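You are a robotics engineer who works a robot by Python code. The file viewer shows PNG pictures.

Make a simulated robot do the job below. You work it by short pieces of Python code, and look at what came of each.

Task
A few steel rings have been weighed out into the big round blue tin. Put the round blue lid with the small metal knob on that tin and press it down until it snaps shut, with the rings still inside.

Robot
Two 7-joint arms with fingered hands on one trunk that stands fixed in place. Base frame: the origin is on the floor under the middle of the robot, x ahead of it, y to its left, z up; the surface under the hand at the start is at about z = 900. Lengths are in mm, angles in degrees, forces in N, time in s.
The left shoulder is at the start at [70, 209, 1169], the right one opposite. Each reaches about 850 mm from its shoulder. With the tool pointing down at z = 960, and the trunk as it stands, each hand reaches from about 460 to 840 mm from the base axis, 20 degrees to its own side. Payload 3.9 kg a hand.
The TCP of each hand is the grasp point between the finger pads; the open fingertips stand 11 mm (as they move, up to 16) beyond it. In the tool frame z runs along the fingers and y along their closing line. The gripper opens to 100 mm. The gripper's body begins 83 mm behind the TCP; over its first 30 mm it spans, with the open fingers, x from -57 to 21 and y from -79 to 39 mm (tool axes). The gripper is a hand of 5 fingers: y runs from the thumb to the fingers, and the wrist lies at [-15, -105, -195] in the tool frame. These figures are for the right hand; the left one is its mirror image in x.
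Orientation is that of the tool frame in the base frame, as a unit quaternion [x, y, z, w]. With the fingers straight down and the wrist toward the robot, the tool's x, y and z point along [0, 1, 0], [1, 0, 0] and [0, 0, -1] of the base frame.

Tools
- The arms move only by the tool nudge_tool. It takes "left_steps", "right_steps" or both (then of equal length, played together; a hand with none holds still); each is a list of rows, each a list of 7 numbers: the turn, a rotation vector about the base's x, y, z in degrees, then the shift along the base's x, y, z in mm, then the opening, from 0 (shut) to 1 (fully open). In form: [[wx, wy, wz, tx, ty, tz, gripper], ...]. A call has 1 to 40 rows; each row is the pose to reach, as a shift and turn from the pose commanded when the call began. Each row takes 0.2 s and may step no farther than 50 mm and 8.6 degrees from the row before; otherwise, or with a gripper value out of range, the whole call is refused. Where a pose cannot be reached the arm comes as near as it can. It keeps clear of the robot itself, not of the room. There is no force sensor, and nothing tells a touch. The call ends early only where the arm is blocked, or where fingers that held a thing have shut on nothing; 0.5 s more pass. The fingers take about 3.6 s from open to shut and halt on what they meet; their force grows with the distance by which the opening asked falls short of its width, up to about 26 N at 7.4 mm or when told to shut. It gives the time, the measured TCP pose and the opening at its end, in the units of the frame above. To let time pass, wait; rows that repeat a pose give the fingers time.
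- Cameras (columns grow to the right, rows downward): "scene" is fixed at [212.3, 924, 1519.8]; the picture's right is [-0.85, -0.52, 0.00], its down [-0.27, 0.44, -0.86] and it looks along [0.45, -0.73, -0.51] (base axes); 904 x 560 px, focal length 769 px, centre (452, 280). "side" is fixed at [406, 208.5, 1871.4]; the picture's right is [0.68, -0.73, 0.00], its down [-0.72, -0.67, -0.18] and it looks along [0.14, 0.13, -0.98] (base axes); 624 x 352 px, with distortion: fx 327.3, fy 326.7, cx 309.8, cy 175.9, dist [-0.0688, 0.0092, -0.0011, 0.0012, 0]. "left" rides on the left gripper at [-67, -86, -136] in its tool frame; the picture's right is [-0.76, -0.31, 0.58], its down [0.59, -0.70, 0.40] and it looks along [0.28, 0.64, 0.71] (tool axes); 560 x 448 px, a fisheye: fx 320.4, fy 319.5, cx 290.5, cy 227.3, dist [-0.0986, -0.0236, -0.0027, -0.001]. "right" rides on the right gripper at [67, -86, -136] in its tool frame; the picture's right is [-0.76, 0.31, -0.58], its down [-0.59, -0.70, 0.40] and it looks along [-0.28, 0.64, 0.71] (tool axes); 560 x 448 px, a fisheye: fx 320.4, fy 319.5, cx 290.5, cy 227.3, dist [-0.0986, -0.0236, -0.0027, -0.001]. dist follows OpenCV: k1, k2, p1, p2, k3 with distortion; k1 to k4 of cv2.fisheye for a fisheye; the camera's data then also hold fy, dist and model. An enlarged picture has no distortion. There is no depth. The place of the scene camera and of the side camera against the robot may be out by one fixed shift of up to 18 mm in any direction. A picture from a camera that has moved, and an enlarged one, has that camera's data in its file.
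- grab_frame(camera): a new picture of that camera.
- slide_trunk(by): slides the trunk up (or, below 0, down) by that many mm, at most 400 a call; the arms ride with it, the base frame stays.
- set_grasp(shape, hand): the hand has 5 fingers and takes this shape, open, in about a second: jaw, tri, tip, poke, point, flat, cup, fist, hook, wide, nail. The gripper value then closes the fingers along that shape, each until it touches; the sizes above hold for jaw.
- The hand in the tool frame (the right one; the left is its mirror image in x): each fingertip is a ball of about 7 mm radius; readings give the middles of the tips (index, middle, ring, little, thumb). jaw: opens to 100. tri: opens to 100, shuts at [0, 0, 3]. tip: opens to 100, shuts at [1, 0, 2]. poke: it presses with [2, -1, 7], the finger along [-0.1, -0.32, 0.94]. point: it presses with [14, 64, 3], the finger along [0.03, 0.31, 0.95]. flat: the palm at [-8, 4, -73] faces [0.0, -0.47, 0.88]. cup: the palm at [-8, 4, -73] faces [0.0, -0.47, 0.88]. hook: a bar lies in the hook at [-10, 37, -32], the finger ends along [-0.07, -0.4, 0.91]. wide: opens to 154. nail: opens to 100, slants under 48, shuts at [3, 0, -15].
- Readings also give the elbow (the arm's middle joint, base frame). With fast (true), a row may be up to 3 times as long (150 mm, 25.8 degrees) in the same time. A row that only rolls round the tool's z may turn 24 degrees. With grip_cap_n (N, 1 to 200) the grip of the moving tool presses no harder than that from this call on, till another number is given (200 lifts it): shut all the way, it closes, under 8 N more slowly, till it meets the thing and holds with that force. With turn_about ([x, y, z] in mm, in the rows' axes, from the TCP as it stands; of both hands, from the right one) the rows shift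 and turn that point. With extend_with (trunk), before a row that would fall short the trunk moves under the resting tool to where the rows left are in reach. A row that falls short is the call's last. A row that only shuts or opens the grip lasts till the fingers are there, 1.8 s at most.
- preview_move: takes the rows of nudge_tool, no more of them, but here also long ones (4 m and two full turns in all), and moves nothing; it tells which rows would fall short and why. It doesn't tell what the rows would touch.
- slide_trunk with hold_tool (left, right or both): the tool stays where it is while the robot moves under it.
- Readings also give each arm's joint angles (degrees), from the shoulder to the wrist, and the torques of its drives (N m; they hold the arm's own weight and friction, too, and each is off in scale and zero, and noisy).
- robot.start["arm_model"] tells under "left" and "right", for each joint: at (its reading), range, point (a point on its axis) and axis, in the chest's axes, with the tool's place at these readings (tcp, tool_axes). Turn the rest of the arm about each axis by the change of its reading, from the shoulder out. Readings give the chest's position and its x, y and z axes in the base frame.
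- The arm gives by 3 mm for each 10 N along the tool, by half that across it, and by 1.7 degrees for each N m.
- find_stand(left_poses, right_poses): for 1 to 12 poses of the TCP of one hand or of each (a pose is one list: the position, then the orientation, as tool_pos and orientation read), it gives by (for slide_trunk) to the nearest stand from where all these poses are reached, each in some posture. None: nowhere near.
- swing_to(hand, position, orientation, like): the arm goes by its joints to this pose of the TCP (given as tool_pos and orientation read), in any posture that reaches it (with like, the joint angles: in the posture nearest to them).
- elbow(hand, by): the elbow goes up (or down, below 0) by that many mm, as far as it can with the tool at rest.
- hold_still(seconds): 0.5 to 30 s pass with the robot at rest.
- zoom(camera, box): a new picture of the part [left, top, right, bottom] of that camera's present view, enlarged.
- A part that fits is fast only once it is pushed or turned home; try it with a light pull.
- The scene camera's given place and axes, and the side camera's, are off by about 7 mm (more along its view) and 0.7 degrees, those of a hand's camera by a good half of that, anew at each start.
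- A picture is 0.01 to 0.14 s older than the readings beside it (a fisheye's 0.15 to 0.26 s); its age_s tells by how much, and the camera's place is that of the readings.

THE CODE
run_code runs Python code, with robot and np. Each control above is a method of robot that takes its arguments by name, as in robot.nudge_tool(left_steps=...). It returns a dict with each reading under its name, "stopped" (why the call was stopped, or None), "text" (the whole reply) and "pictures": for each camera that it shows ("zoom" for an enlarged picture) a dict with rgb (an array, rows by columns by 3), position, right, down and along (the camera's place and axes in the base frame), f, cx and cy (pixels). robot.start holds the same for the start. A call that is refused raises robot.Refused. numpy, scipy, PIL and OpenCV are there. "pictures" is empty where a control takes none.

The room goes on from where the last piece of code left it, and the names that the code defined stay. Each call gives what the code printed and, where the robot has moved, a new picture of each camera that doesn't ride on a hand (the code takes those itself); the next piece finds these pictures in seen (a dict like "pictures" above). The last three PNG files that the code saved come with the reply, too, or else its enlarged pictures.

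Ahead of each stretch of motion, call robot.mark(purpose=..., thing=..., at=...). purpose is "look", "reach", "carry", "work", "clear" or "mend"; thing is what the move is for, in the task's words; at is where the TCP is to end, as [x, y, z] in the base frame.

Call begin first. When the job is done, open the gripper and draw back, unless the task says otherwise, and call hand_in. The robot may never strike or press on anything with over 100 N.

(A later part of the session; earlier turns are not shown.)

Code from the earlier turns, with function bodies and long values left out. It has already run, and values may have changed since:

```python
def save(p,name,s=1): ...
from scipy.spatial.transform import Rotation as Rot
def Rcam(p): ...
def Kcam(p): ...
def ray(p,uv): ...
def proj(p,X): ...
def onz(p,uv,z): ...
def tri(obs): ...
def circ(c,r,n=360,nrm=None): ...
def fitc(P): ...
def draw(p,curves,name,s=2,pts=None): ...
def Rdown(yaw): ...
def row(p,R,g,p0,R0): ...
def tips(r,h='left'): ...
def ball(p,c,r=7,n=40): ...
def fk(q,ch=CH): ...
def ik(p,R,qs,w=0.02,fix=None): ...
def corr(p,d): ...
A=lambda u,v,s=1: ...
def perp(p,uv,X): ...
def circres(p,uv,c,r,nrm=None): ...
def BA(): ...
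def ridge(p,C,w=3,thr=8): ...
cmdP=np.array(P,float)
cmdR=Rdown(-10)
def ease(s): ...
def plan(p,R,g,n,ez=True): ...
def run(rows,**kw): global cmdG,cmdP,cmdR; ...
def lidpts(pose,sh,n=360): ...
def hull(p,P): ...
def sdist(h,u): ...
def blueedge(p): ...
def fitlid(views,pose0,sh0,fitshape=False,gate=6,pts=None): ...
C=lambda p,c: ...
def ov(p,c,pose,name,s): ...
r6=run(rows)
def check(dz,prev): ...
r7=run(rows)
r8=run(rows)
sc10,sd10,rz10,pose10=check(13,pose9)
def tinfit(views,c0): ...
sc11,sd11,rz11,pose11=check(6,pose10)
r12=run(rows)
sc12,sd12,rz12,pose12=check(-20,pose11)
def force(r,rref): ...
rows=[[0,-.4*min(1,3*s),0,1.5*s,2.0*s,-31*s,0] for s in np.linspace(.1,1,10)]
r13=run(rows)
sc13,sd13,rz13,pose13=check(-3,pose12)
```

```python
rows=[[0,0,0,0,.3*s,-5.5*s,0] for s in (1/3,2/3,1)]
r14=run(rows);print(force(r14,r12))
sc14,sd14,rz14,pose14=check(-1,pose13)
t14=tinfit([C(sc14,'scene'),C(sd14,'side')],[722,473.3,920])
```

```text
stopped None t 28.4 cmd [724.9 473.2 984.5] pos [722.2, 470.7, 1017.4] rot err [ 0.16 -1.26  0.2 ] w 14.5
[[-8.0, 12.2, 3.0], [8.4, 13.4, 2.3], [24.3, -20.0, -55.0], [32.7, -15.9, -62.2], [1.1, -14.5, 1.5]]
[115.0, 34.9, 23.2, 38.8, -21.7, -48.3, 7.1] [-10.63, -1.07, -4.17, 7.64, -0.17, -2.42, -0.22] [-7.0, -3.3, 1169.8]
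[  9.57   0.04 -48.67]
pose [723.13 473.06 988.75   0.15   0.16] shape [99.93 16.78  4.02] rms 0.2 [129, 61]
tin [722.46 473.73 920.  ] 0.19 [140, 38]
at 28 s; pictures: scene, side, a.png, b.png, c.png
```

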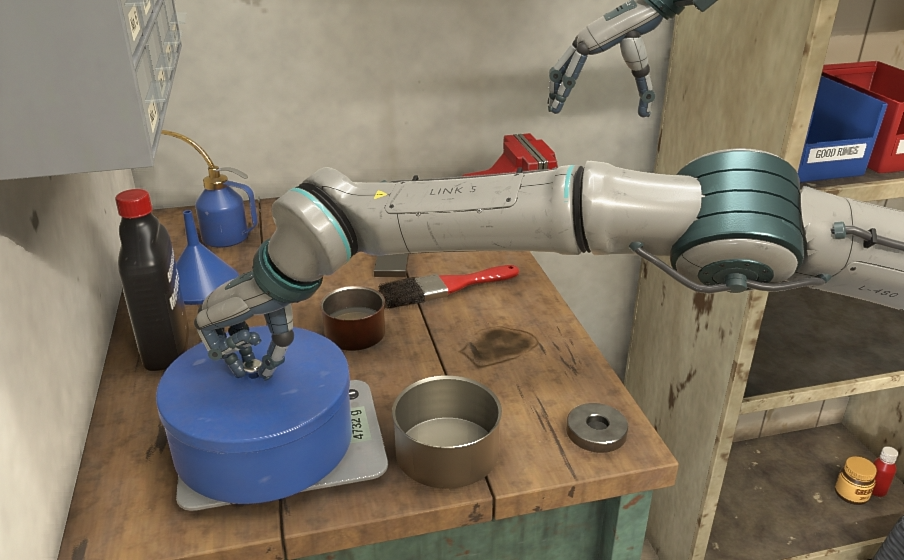

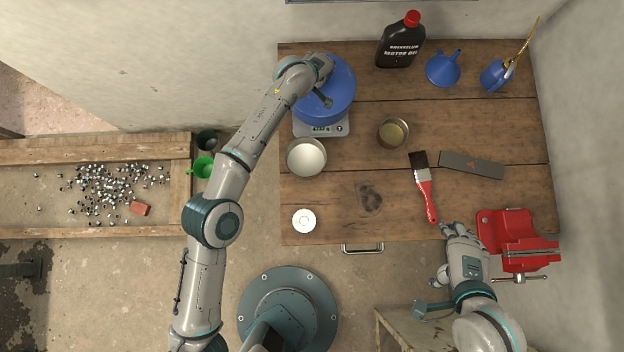

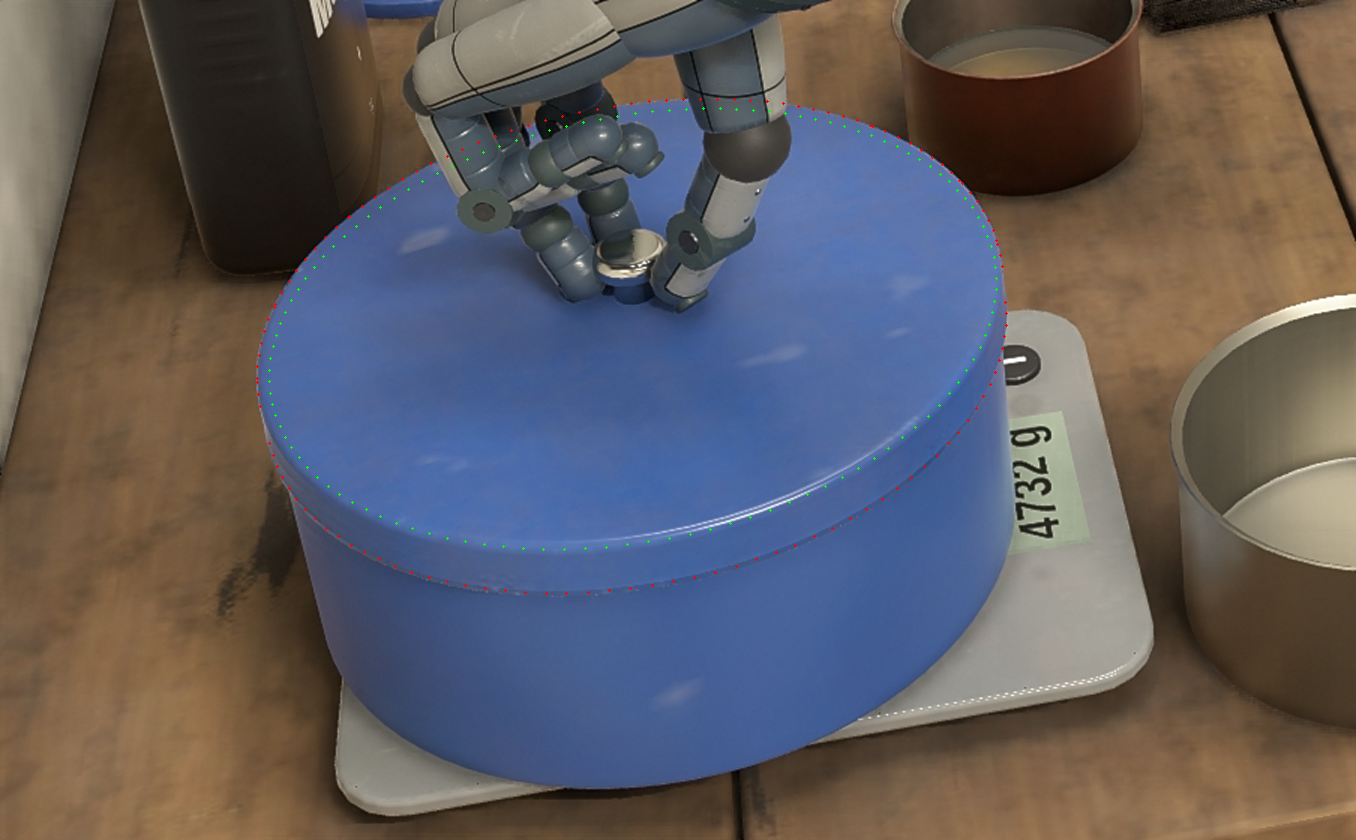

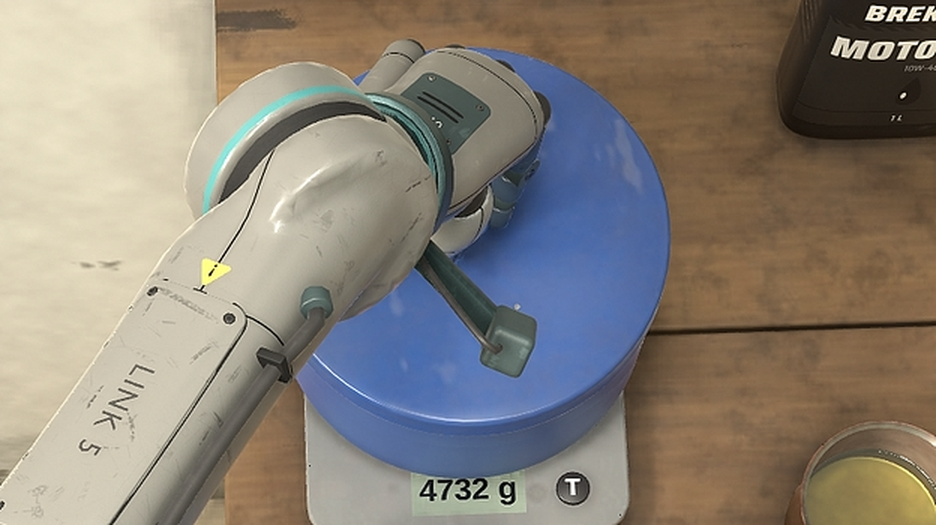

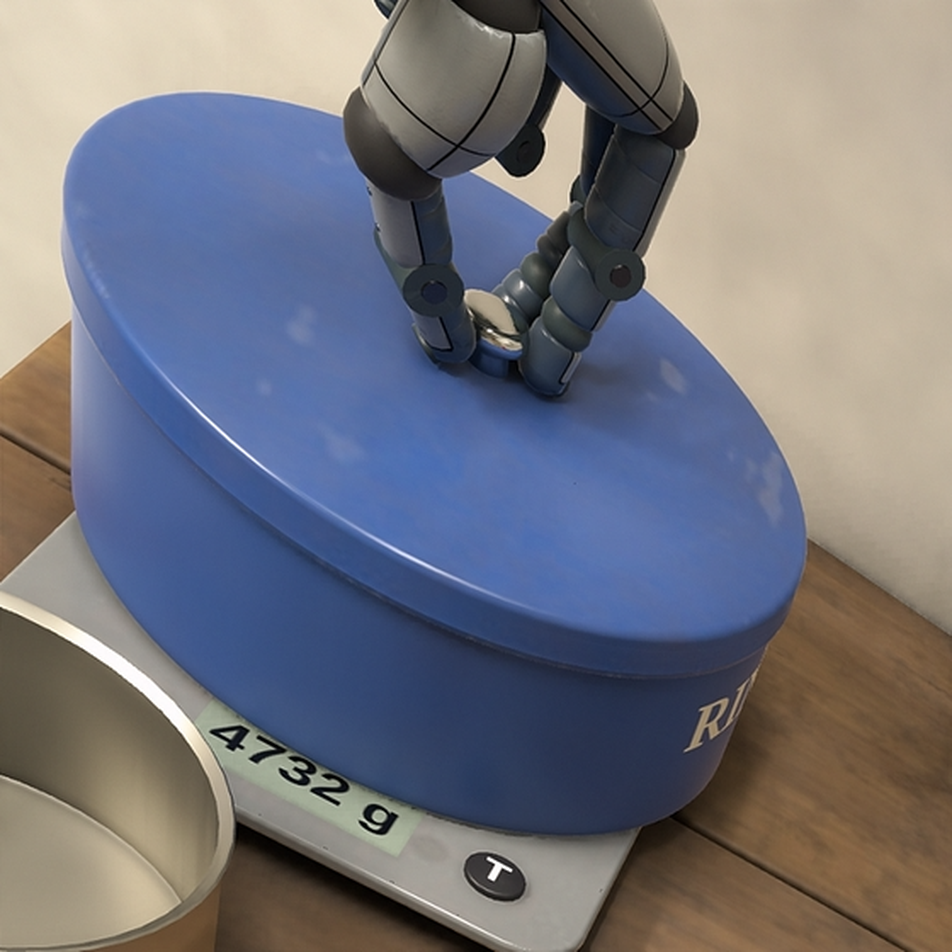

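```python
robot.mark(purpose='work',thing='round blue lid, light pull to check the snap',at=[723.2,470.7,1019.6])
r15=run(plan([723.2,470.7,1019.6],cmdR,0,10));print(force(r15,r12))
sc15,sd15,rz15,pose15=check(0,pose14)
t15=tinfit([C(sc15,'scene'),C(sd15,'side')],[722,473.3,920])
```

```text
stopped None t 31.0 cmd [ 723.2  470.7 1019.6] pos [725.0, 471.3, 1019.6] rot err [ 0.13 -0.04 -0.04] w 13.5
[[-8.0, 12.2, 3.0], [9.9, 12.3, 3.2], [24.3, -20.0, -55.0], [32.7, -15.9, -62.2], [0.8, -13.5, 2.1]]
[117.6, 34.9, 21.6, 41.3, -22.1, -48.9, 8.2] [24.81, -7.27, 4.27, -6.49, 0.09, 0.82, 0.1] [0.3, -0.7, 1169.4]
[-0.06 -1.05  1.57]
pose [723.62 472.56 988.94   0.17   0.27] shape [99.93 16.78  4.02] rms 0.21 [129, 58]
tin [723.06 473.12 920.  ] 0.18 [140, 41]
at 31 s; pictures: scene, side, a.png, b.png, c.png
```

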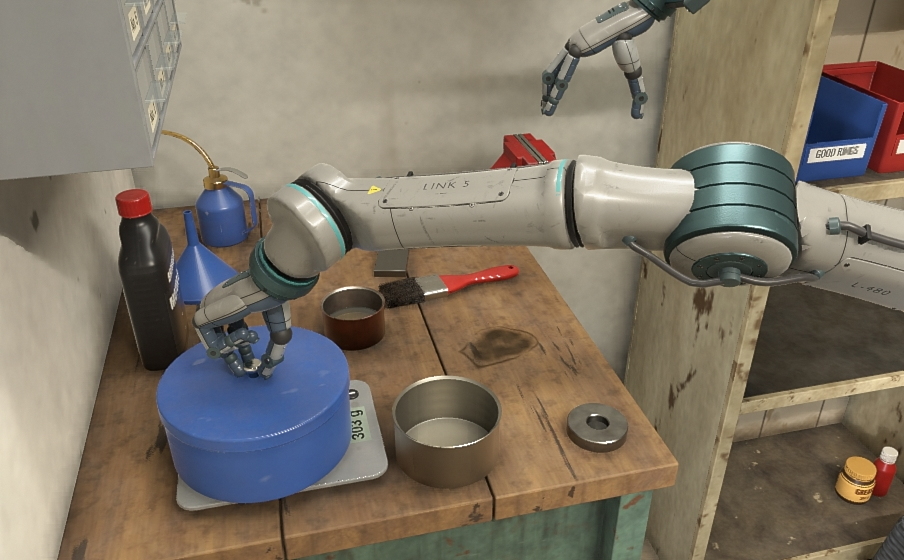

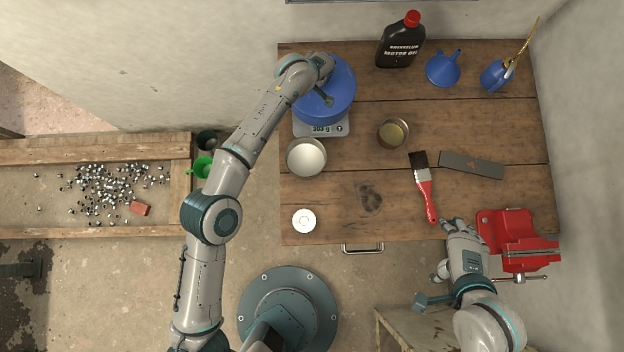

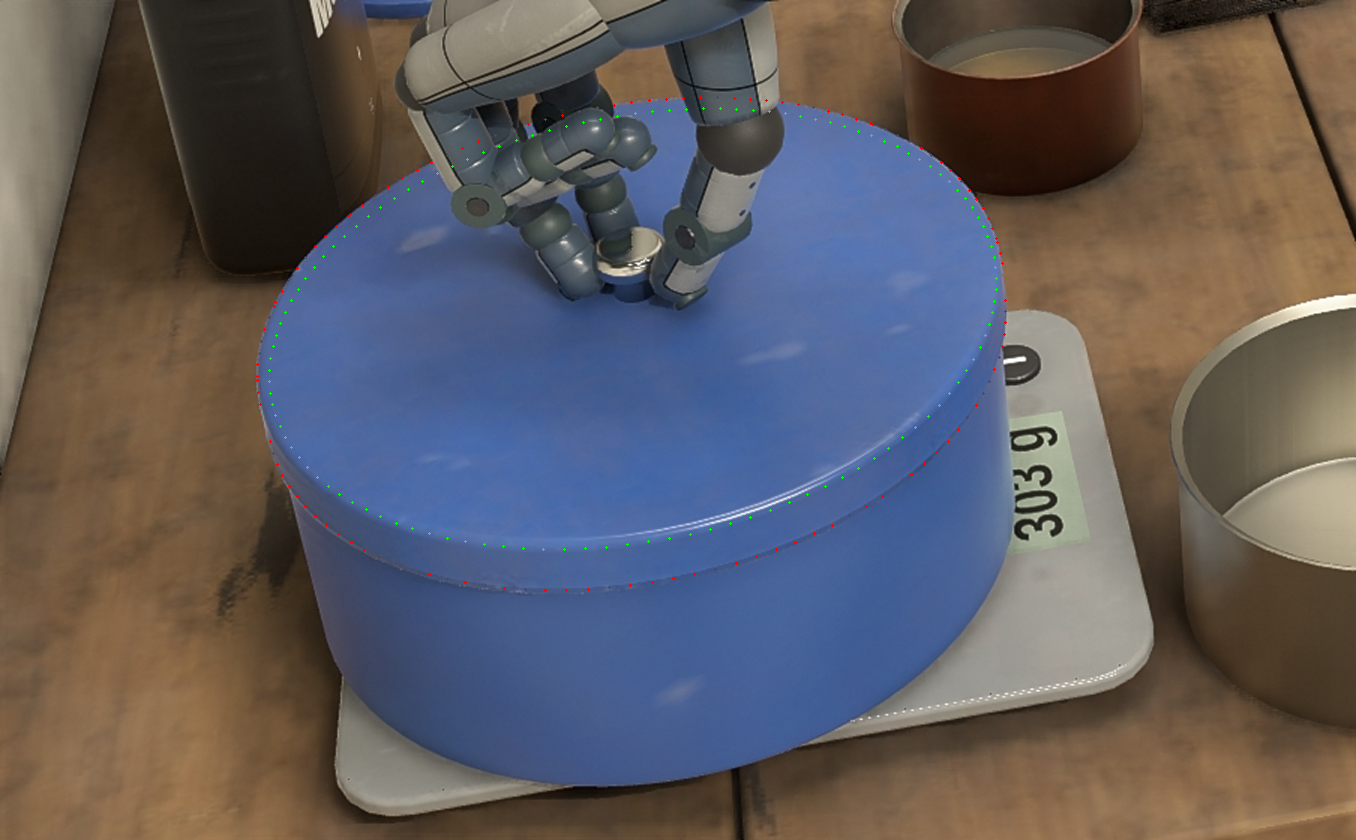

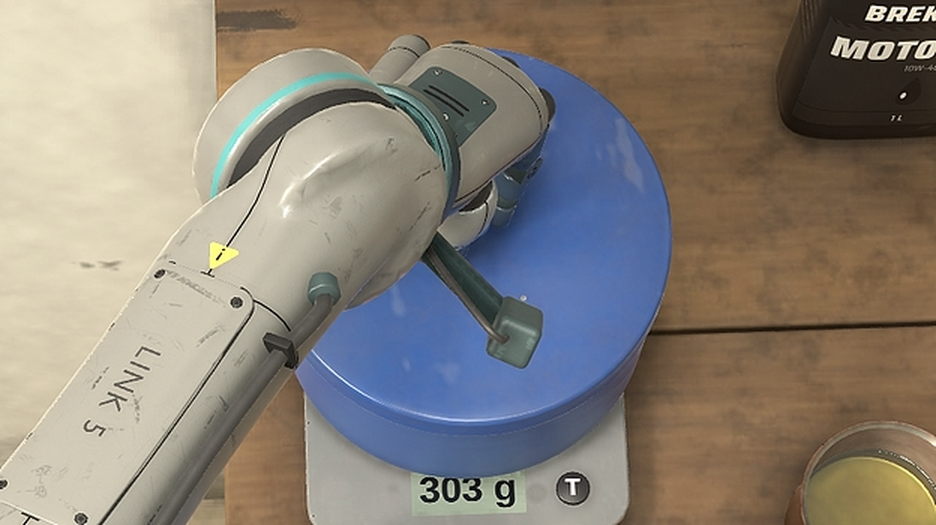

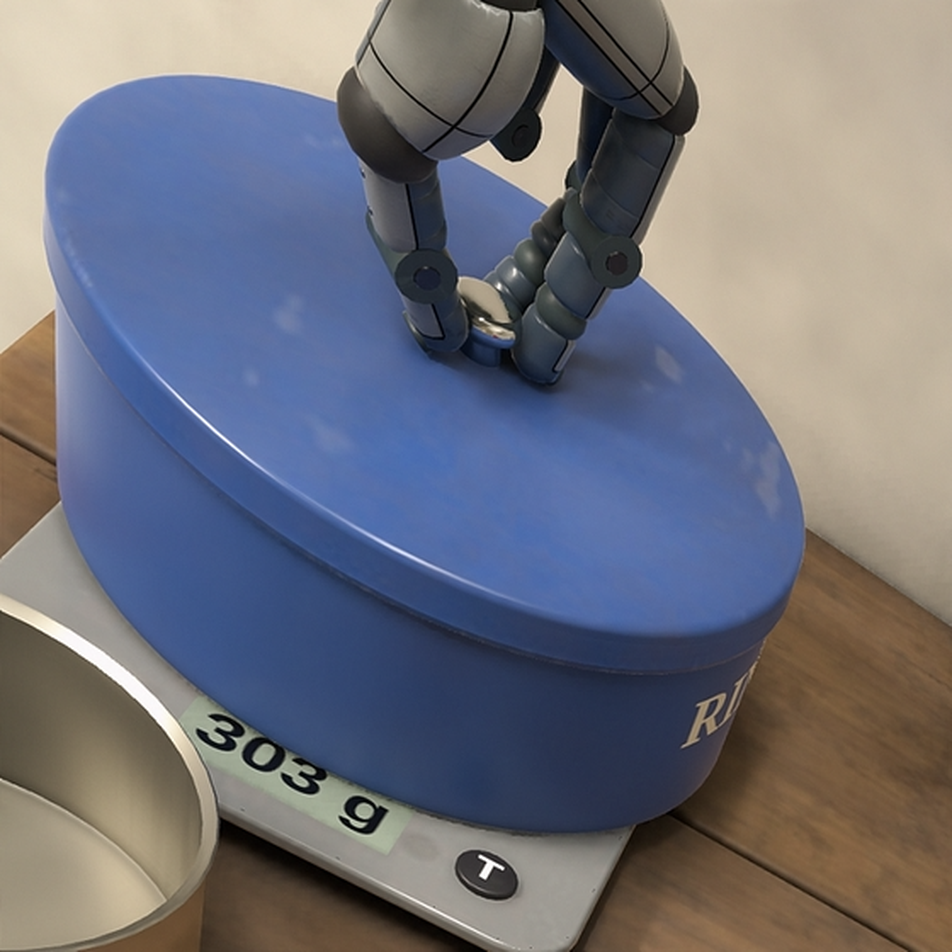

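```python
robot.mark(purpose='clear',thing='round blue lid',at=[600,430,1140])
rows=[[0,0,0,0,0,-.9,0],[0,0,0,0,0,-.9,.42]]
r16=run(rows)
if r16['left_grip_width']>30:
    d=np.array([600,430,1140])-cmdP;rows=[]
    for i in range(1,11):
        s=ease(i/10);h=max(0,(s-.15)/.85)**1.6
        rows.append([0,0,0,d[0]*h,d[1]*h,d[2]*s,.42 if i<3 else 1])
    r17=run(rows)
    sc17,sd17,rz17,pose17=check(0,pose15)
    t17=tinfit([C(sc17,'scene'),C(sd17,'side')],[722,473.3,920])
```

```text
stopped None t 33.0 cmd [ 723.2  470.7 1018.7] pos [723.9, 470.8, 1019.1] rot err [ 0.13 -0.04 -0.04] w 42.2
[[-8.5, 27.6, 3.5], [8.7, 28.7, 4.5], [22.9, -16.5, -41.5], [32.9, -16.0, -49.3], [0.0, -29.6, 3.0]]
[117.6, 35.0, 21.6, 41.3, -22.1, -48.9, 8.2] [22.5, -5.1, 2.91, -5.25, -0.09, 0.39, -0.1] [-0.1, -1.2, 1169.4]
stopped None t 35.5 cmd [ 600.  430. 1140.] pos [599.7, 430.9, 1140.6] rot err [ 0.14 -0.2  -0.04] w 99.5
[[-8.6, 56.1, -0.1], [9.3, 57.0, 4.6], [22.9, -16.5, -41.5], [32.9, -16.0, -49.3], [0.2, -57.7, 3.4]]
[163.7, 38.2, 1.0, 84.4, -33.4, -49.8, 24.4] [15.36, -11.7, 5.92, -5.66, -0.06, 0.38, -0.02] [0.1, -0.9, 1169.0]
pose [723.83 472.43 988.57   0.     0.1 ] shape [99.93 16.78  4.02] rms 0.17 [173, 98]
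tin [723.16 473.11 920.  ] 0.16 [139, 33]
at 35 s; pictures: scene, side, a.png, b.png, c.png
```

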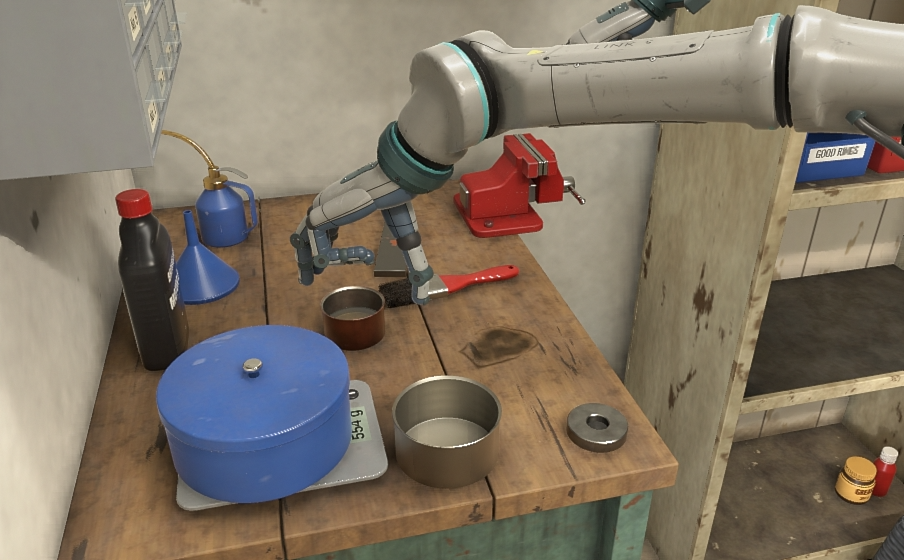

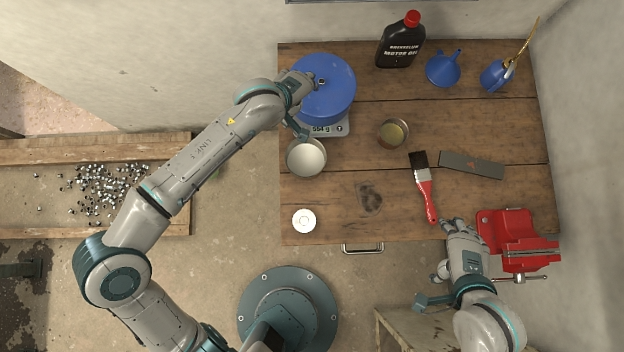

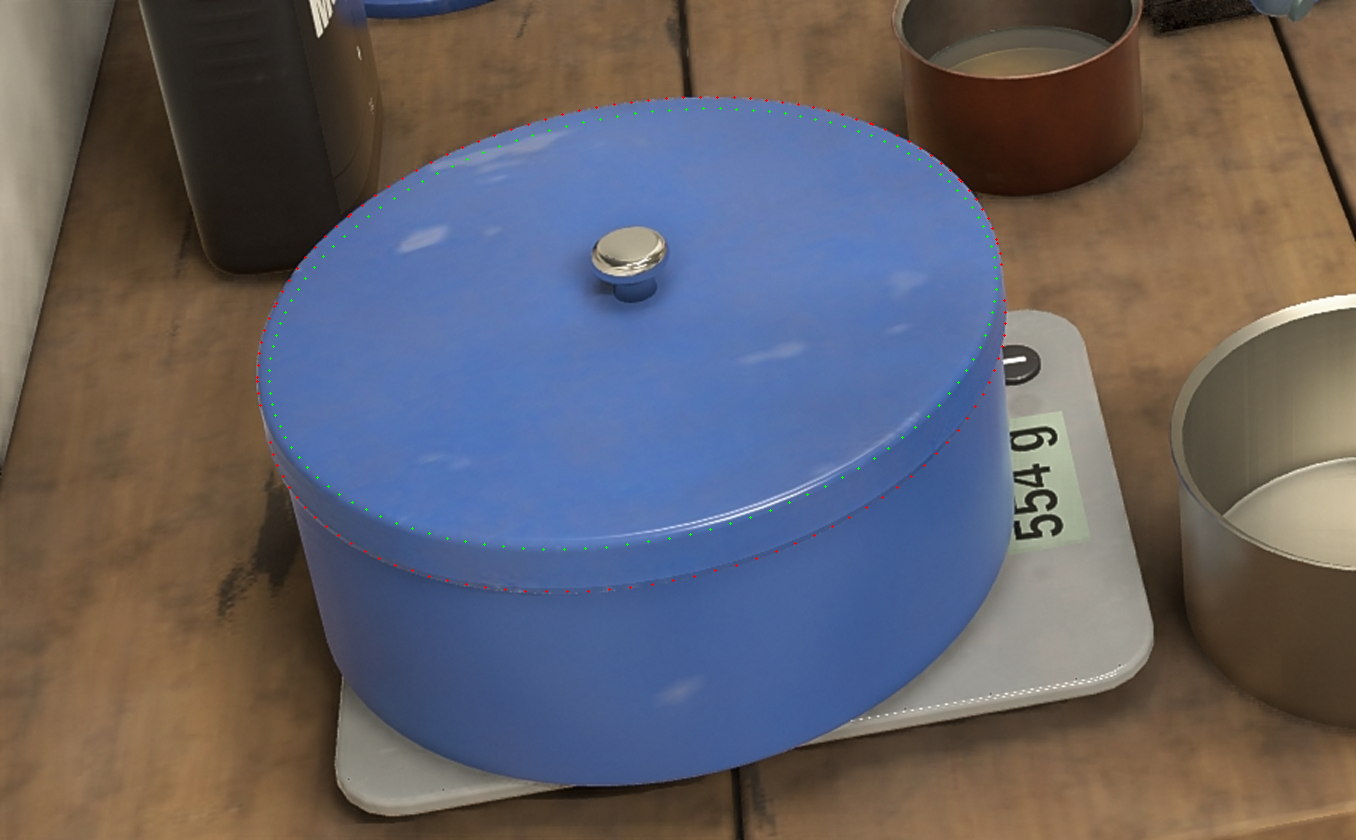

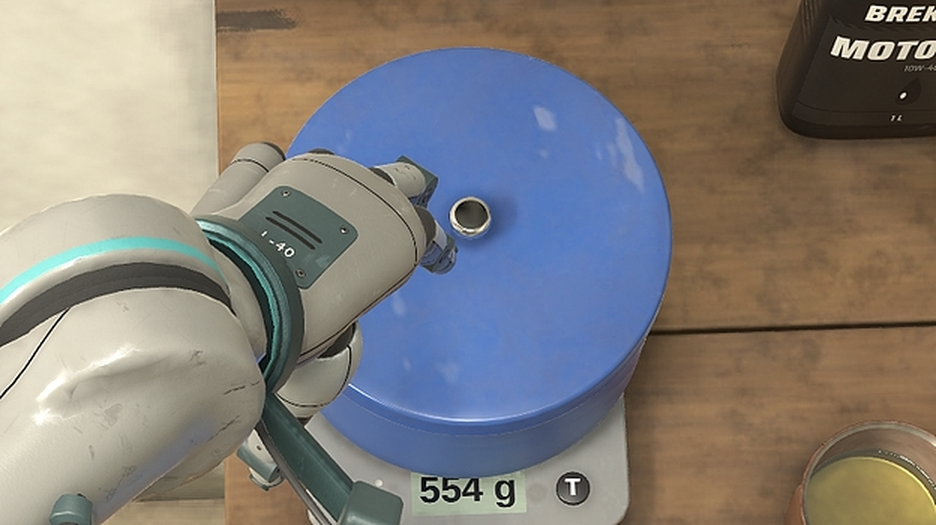

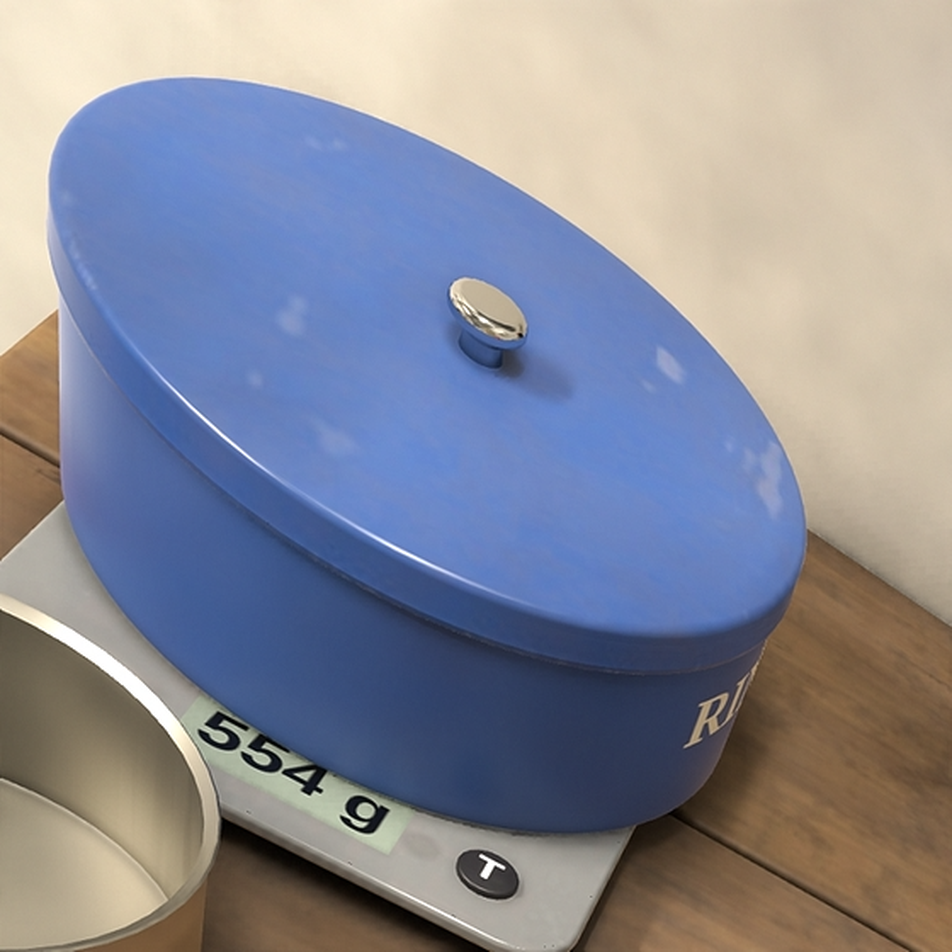

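Request:
hand_in()

```text
Handed in.
```

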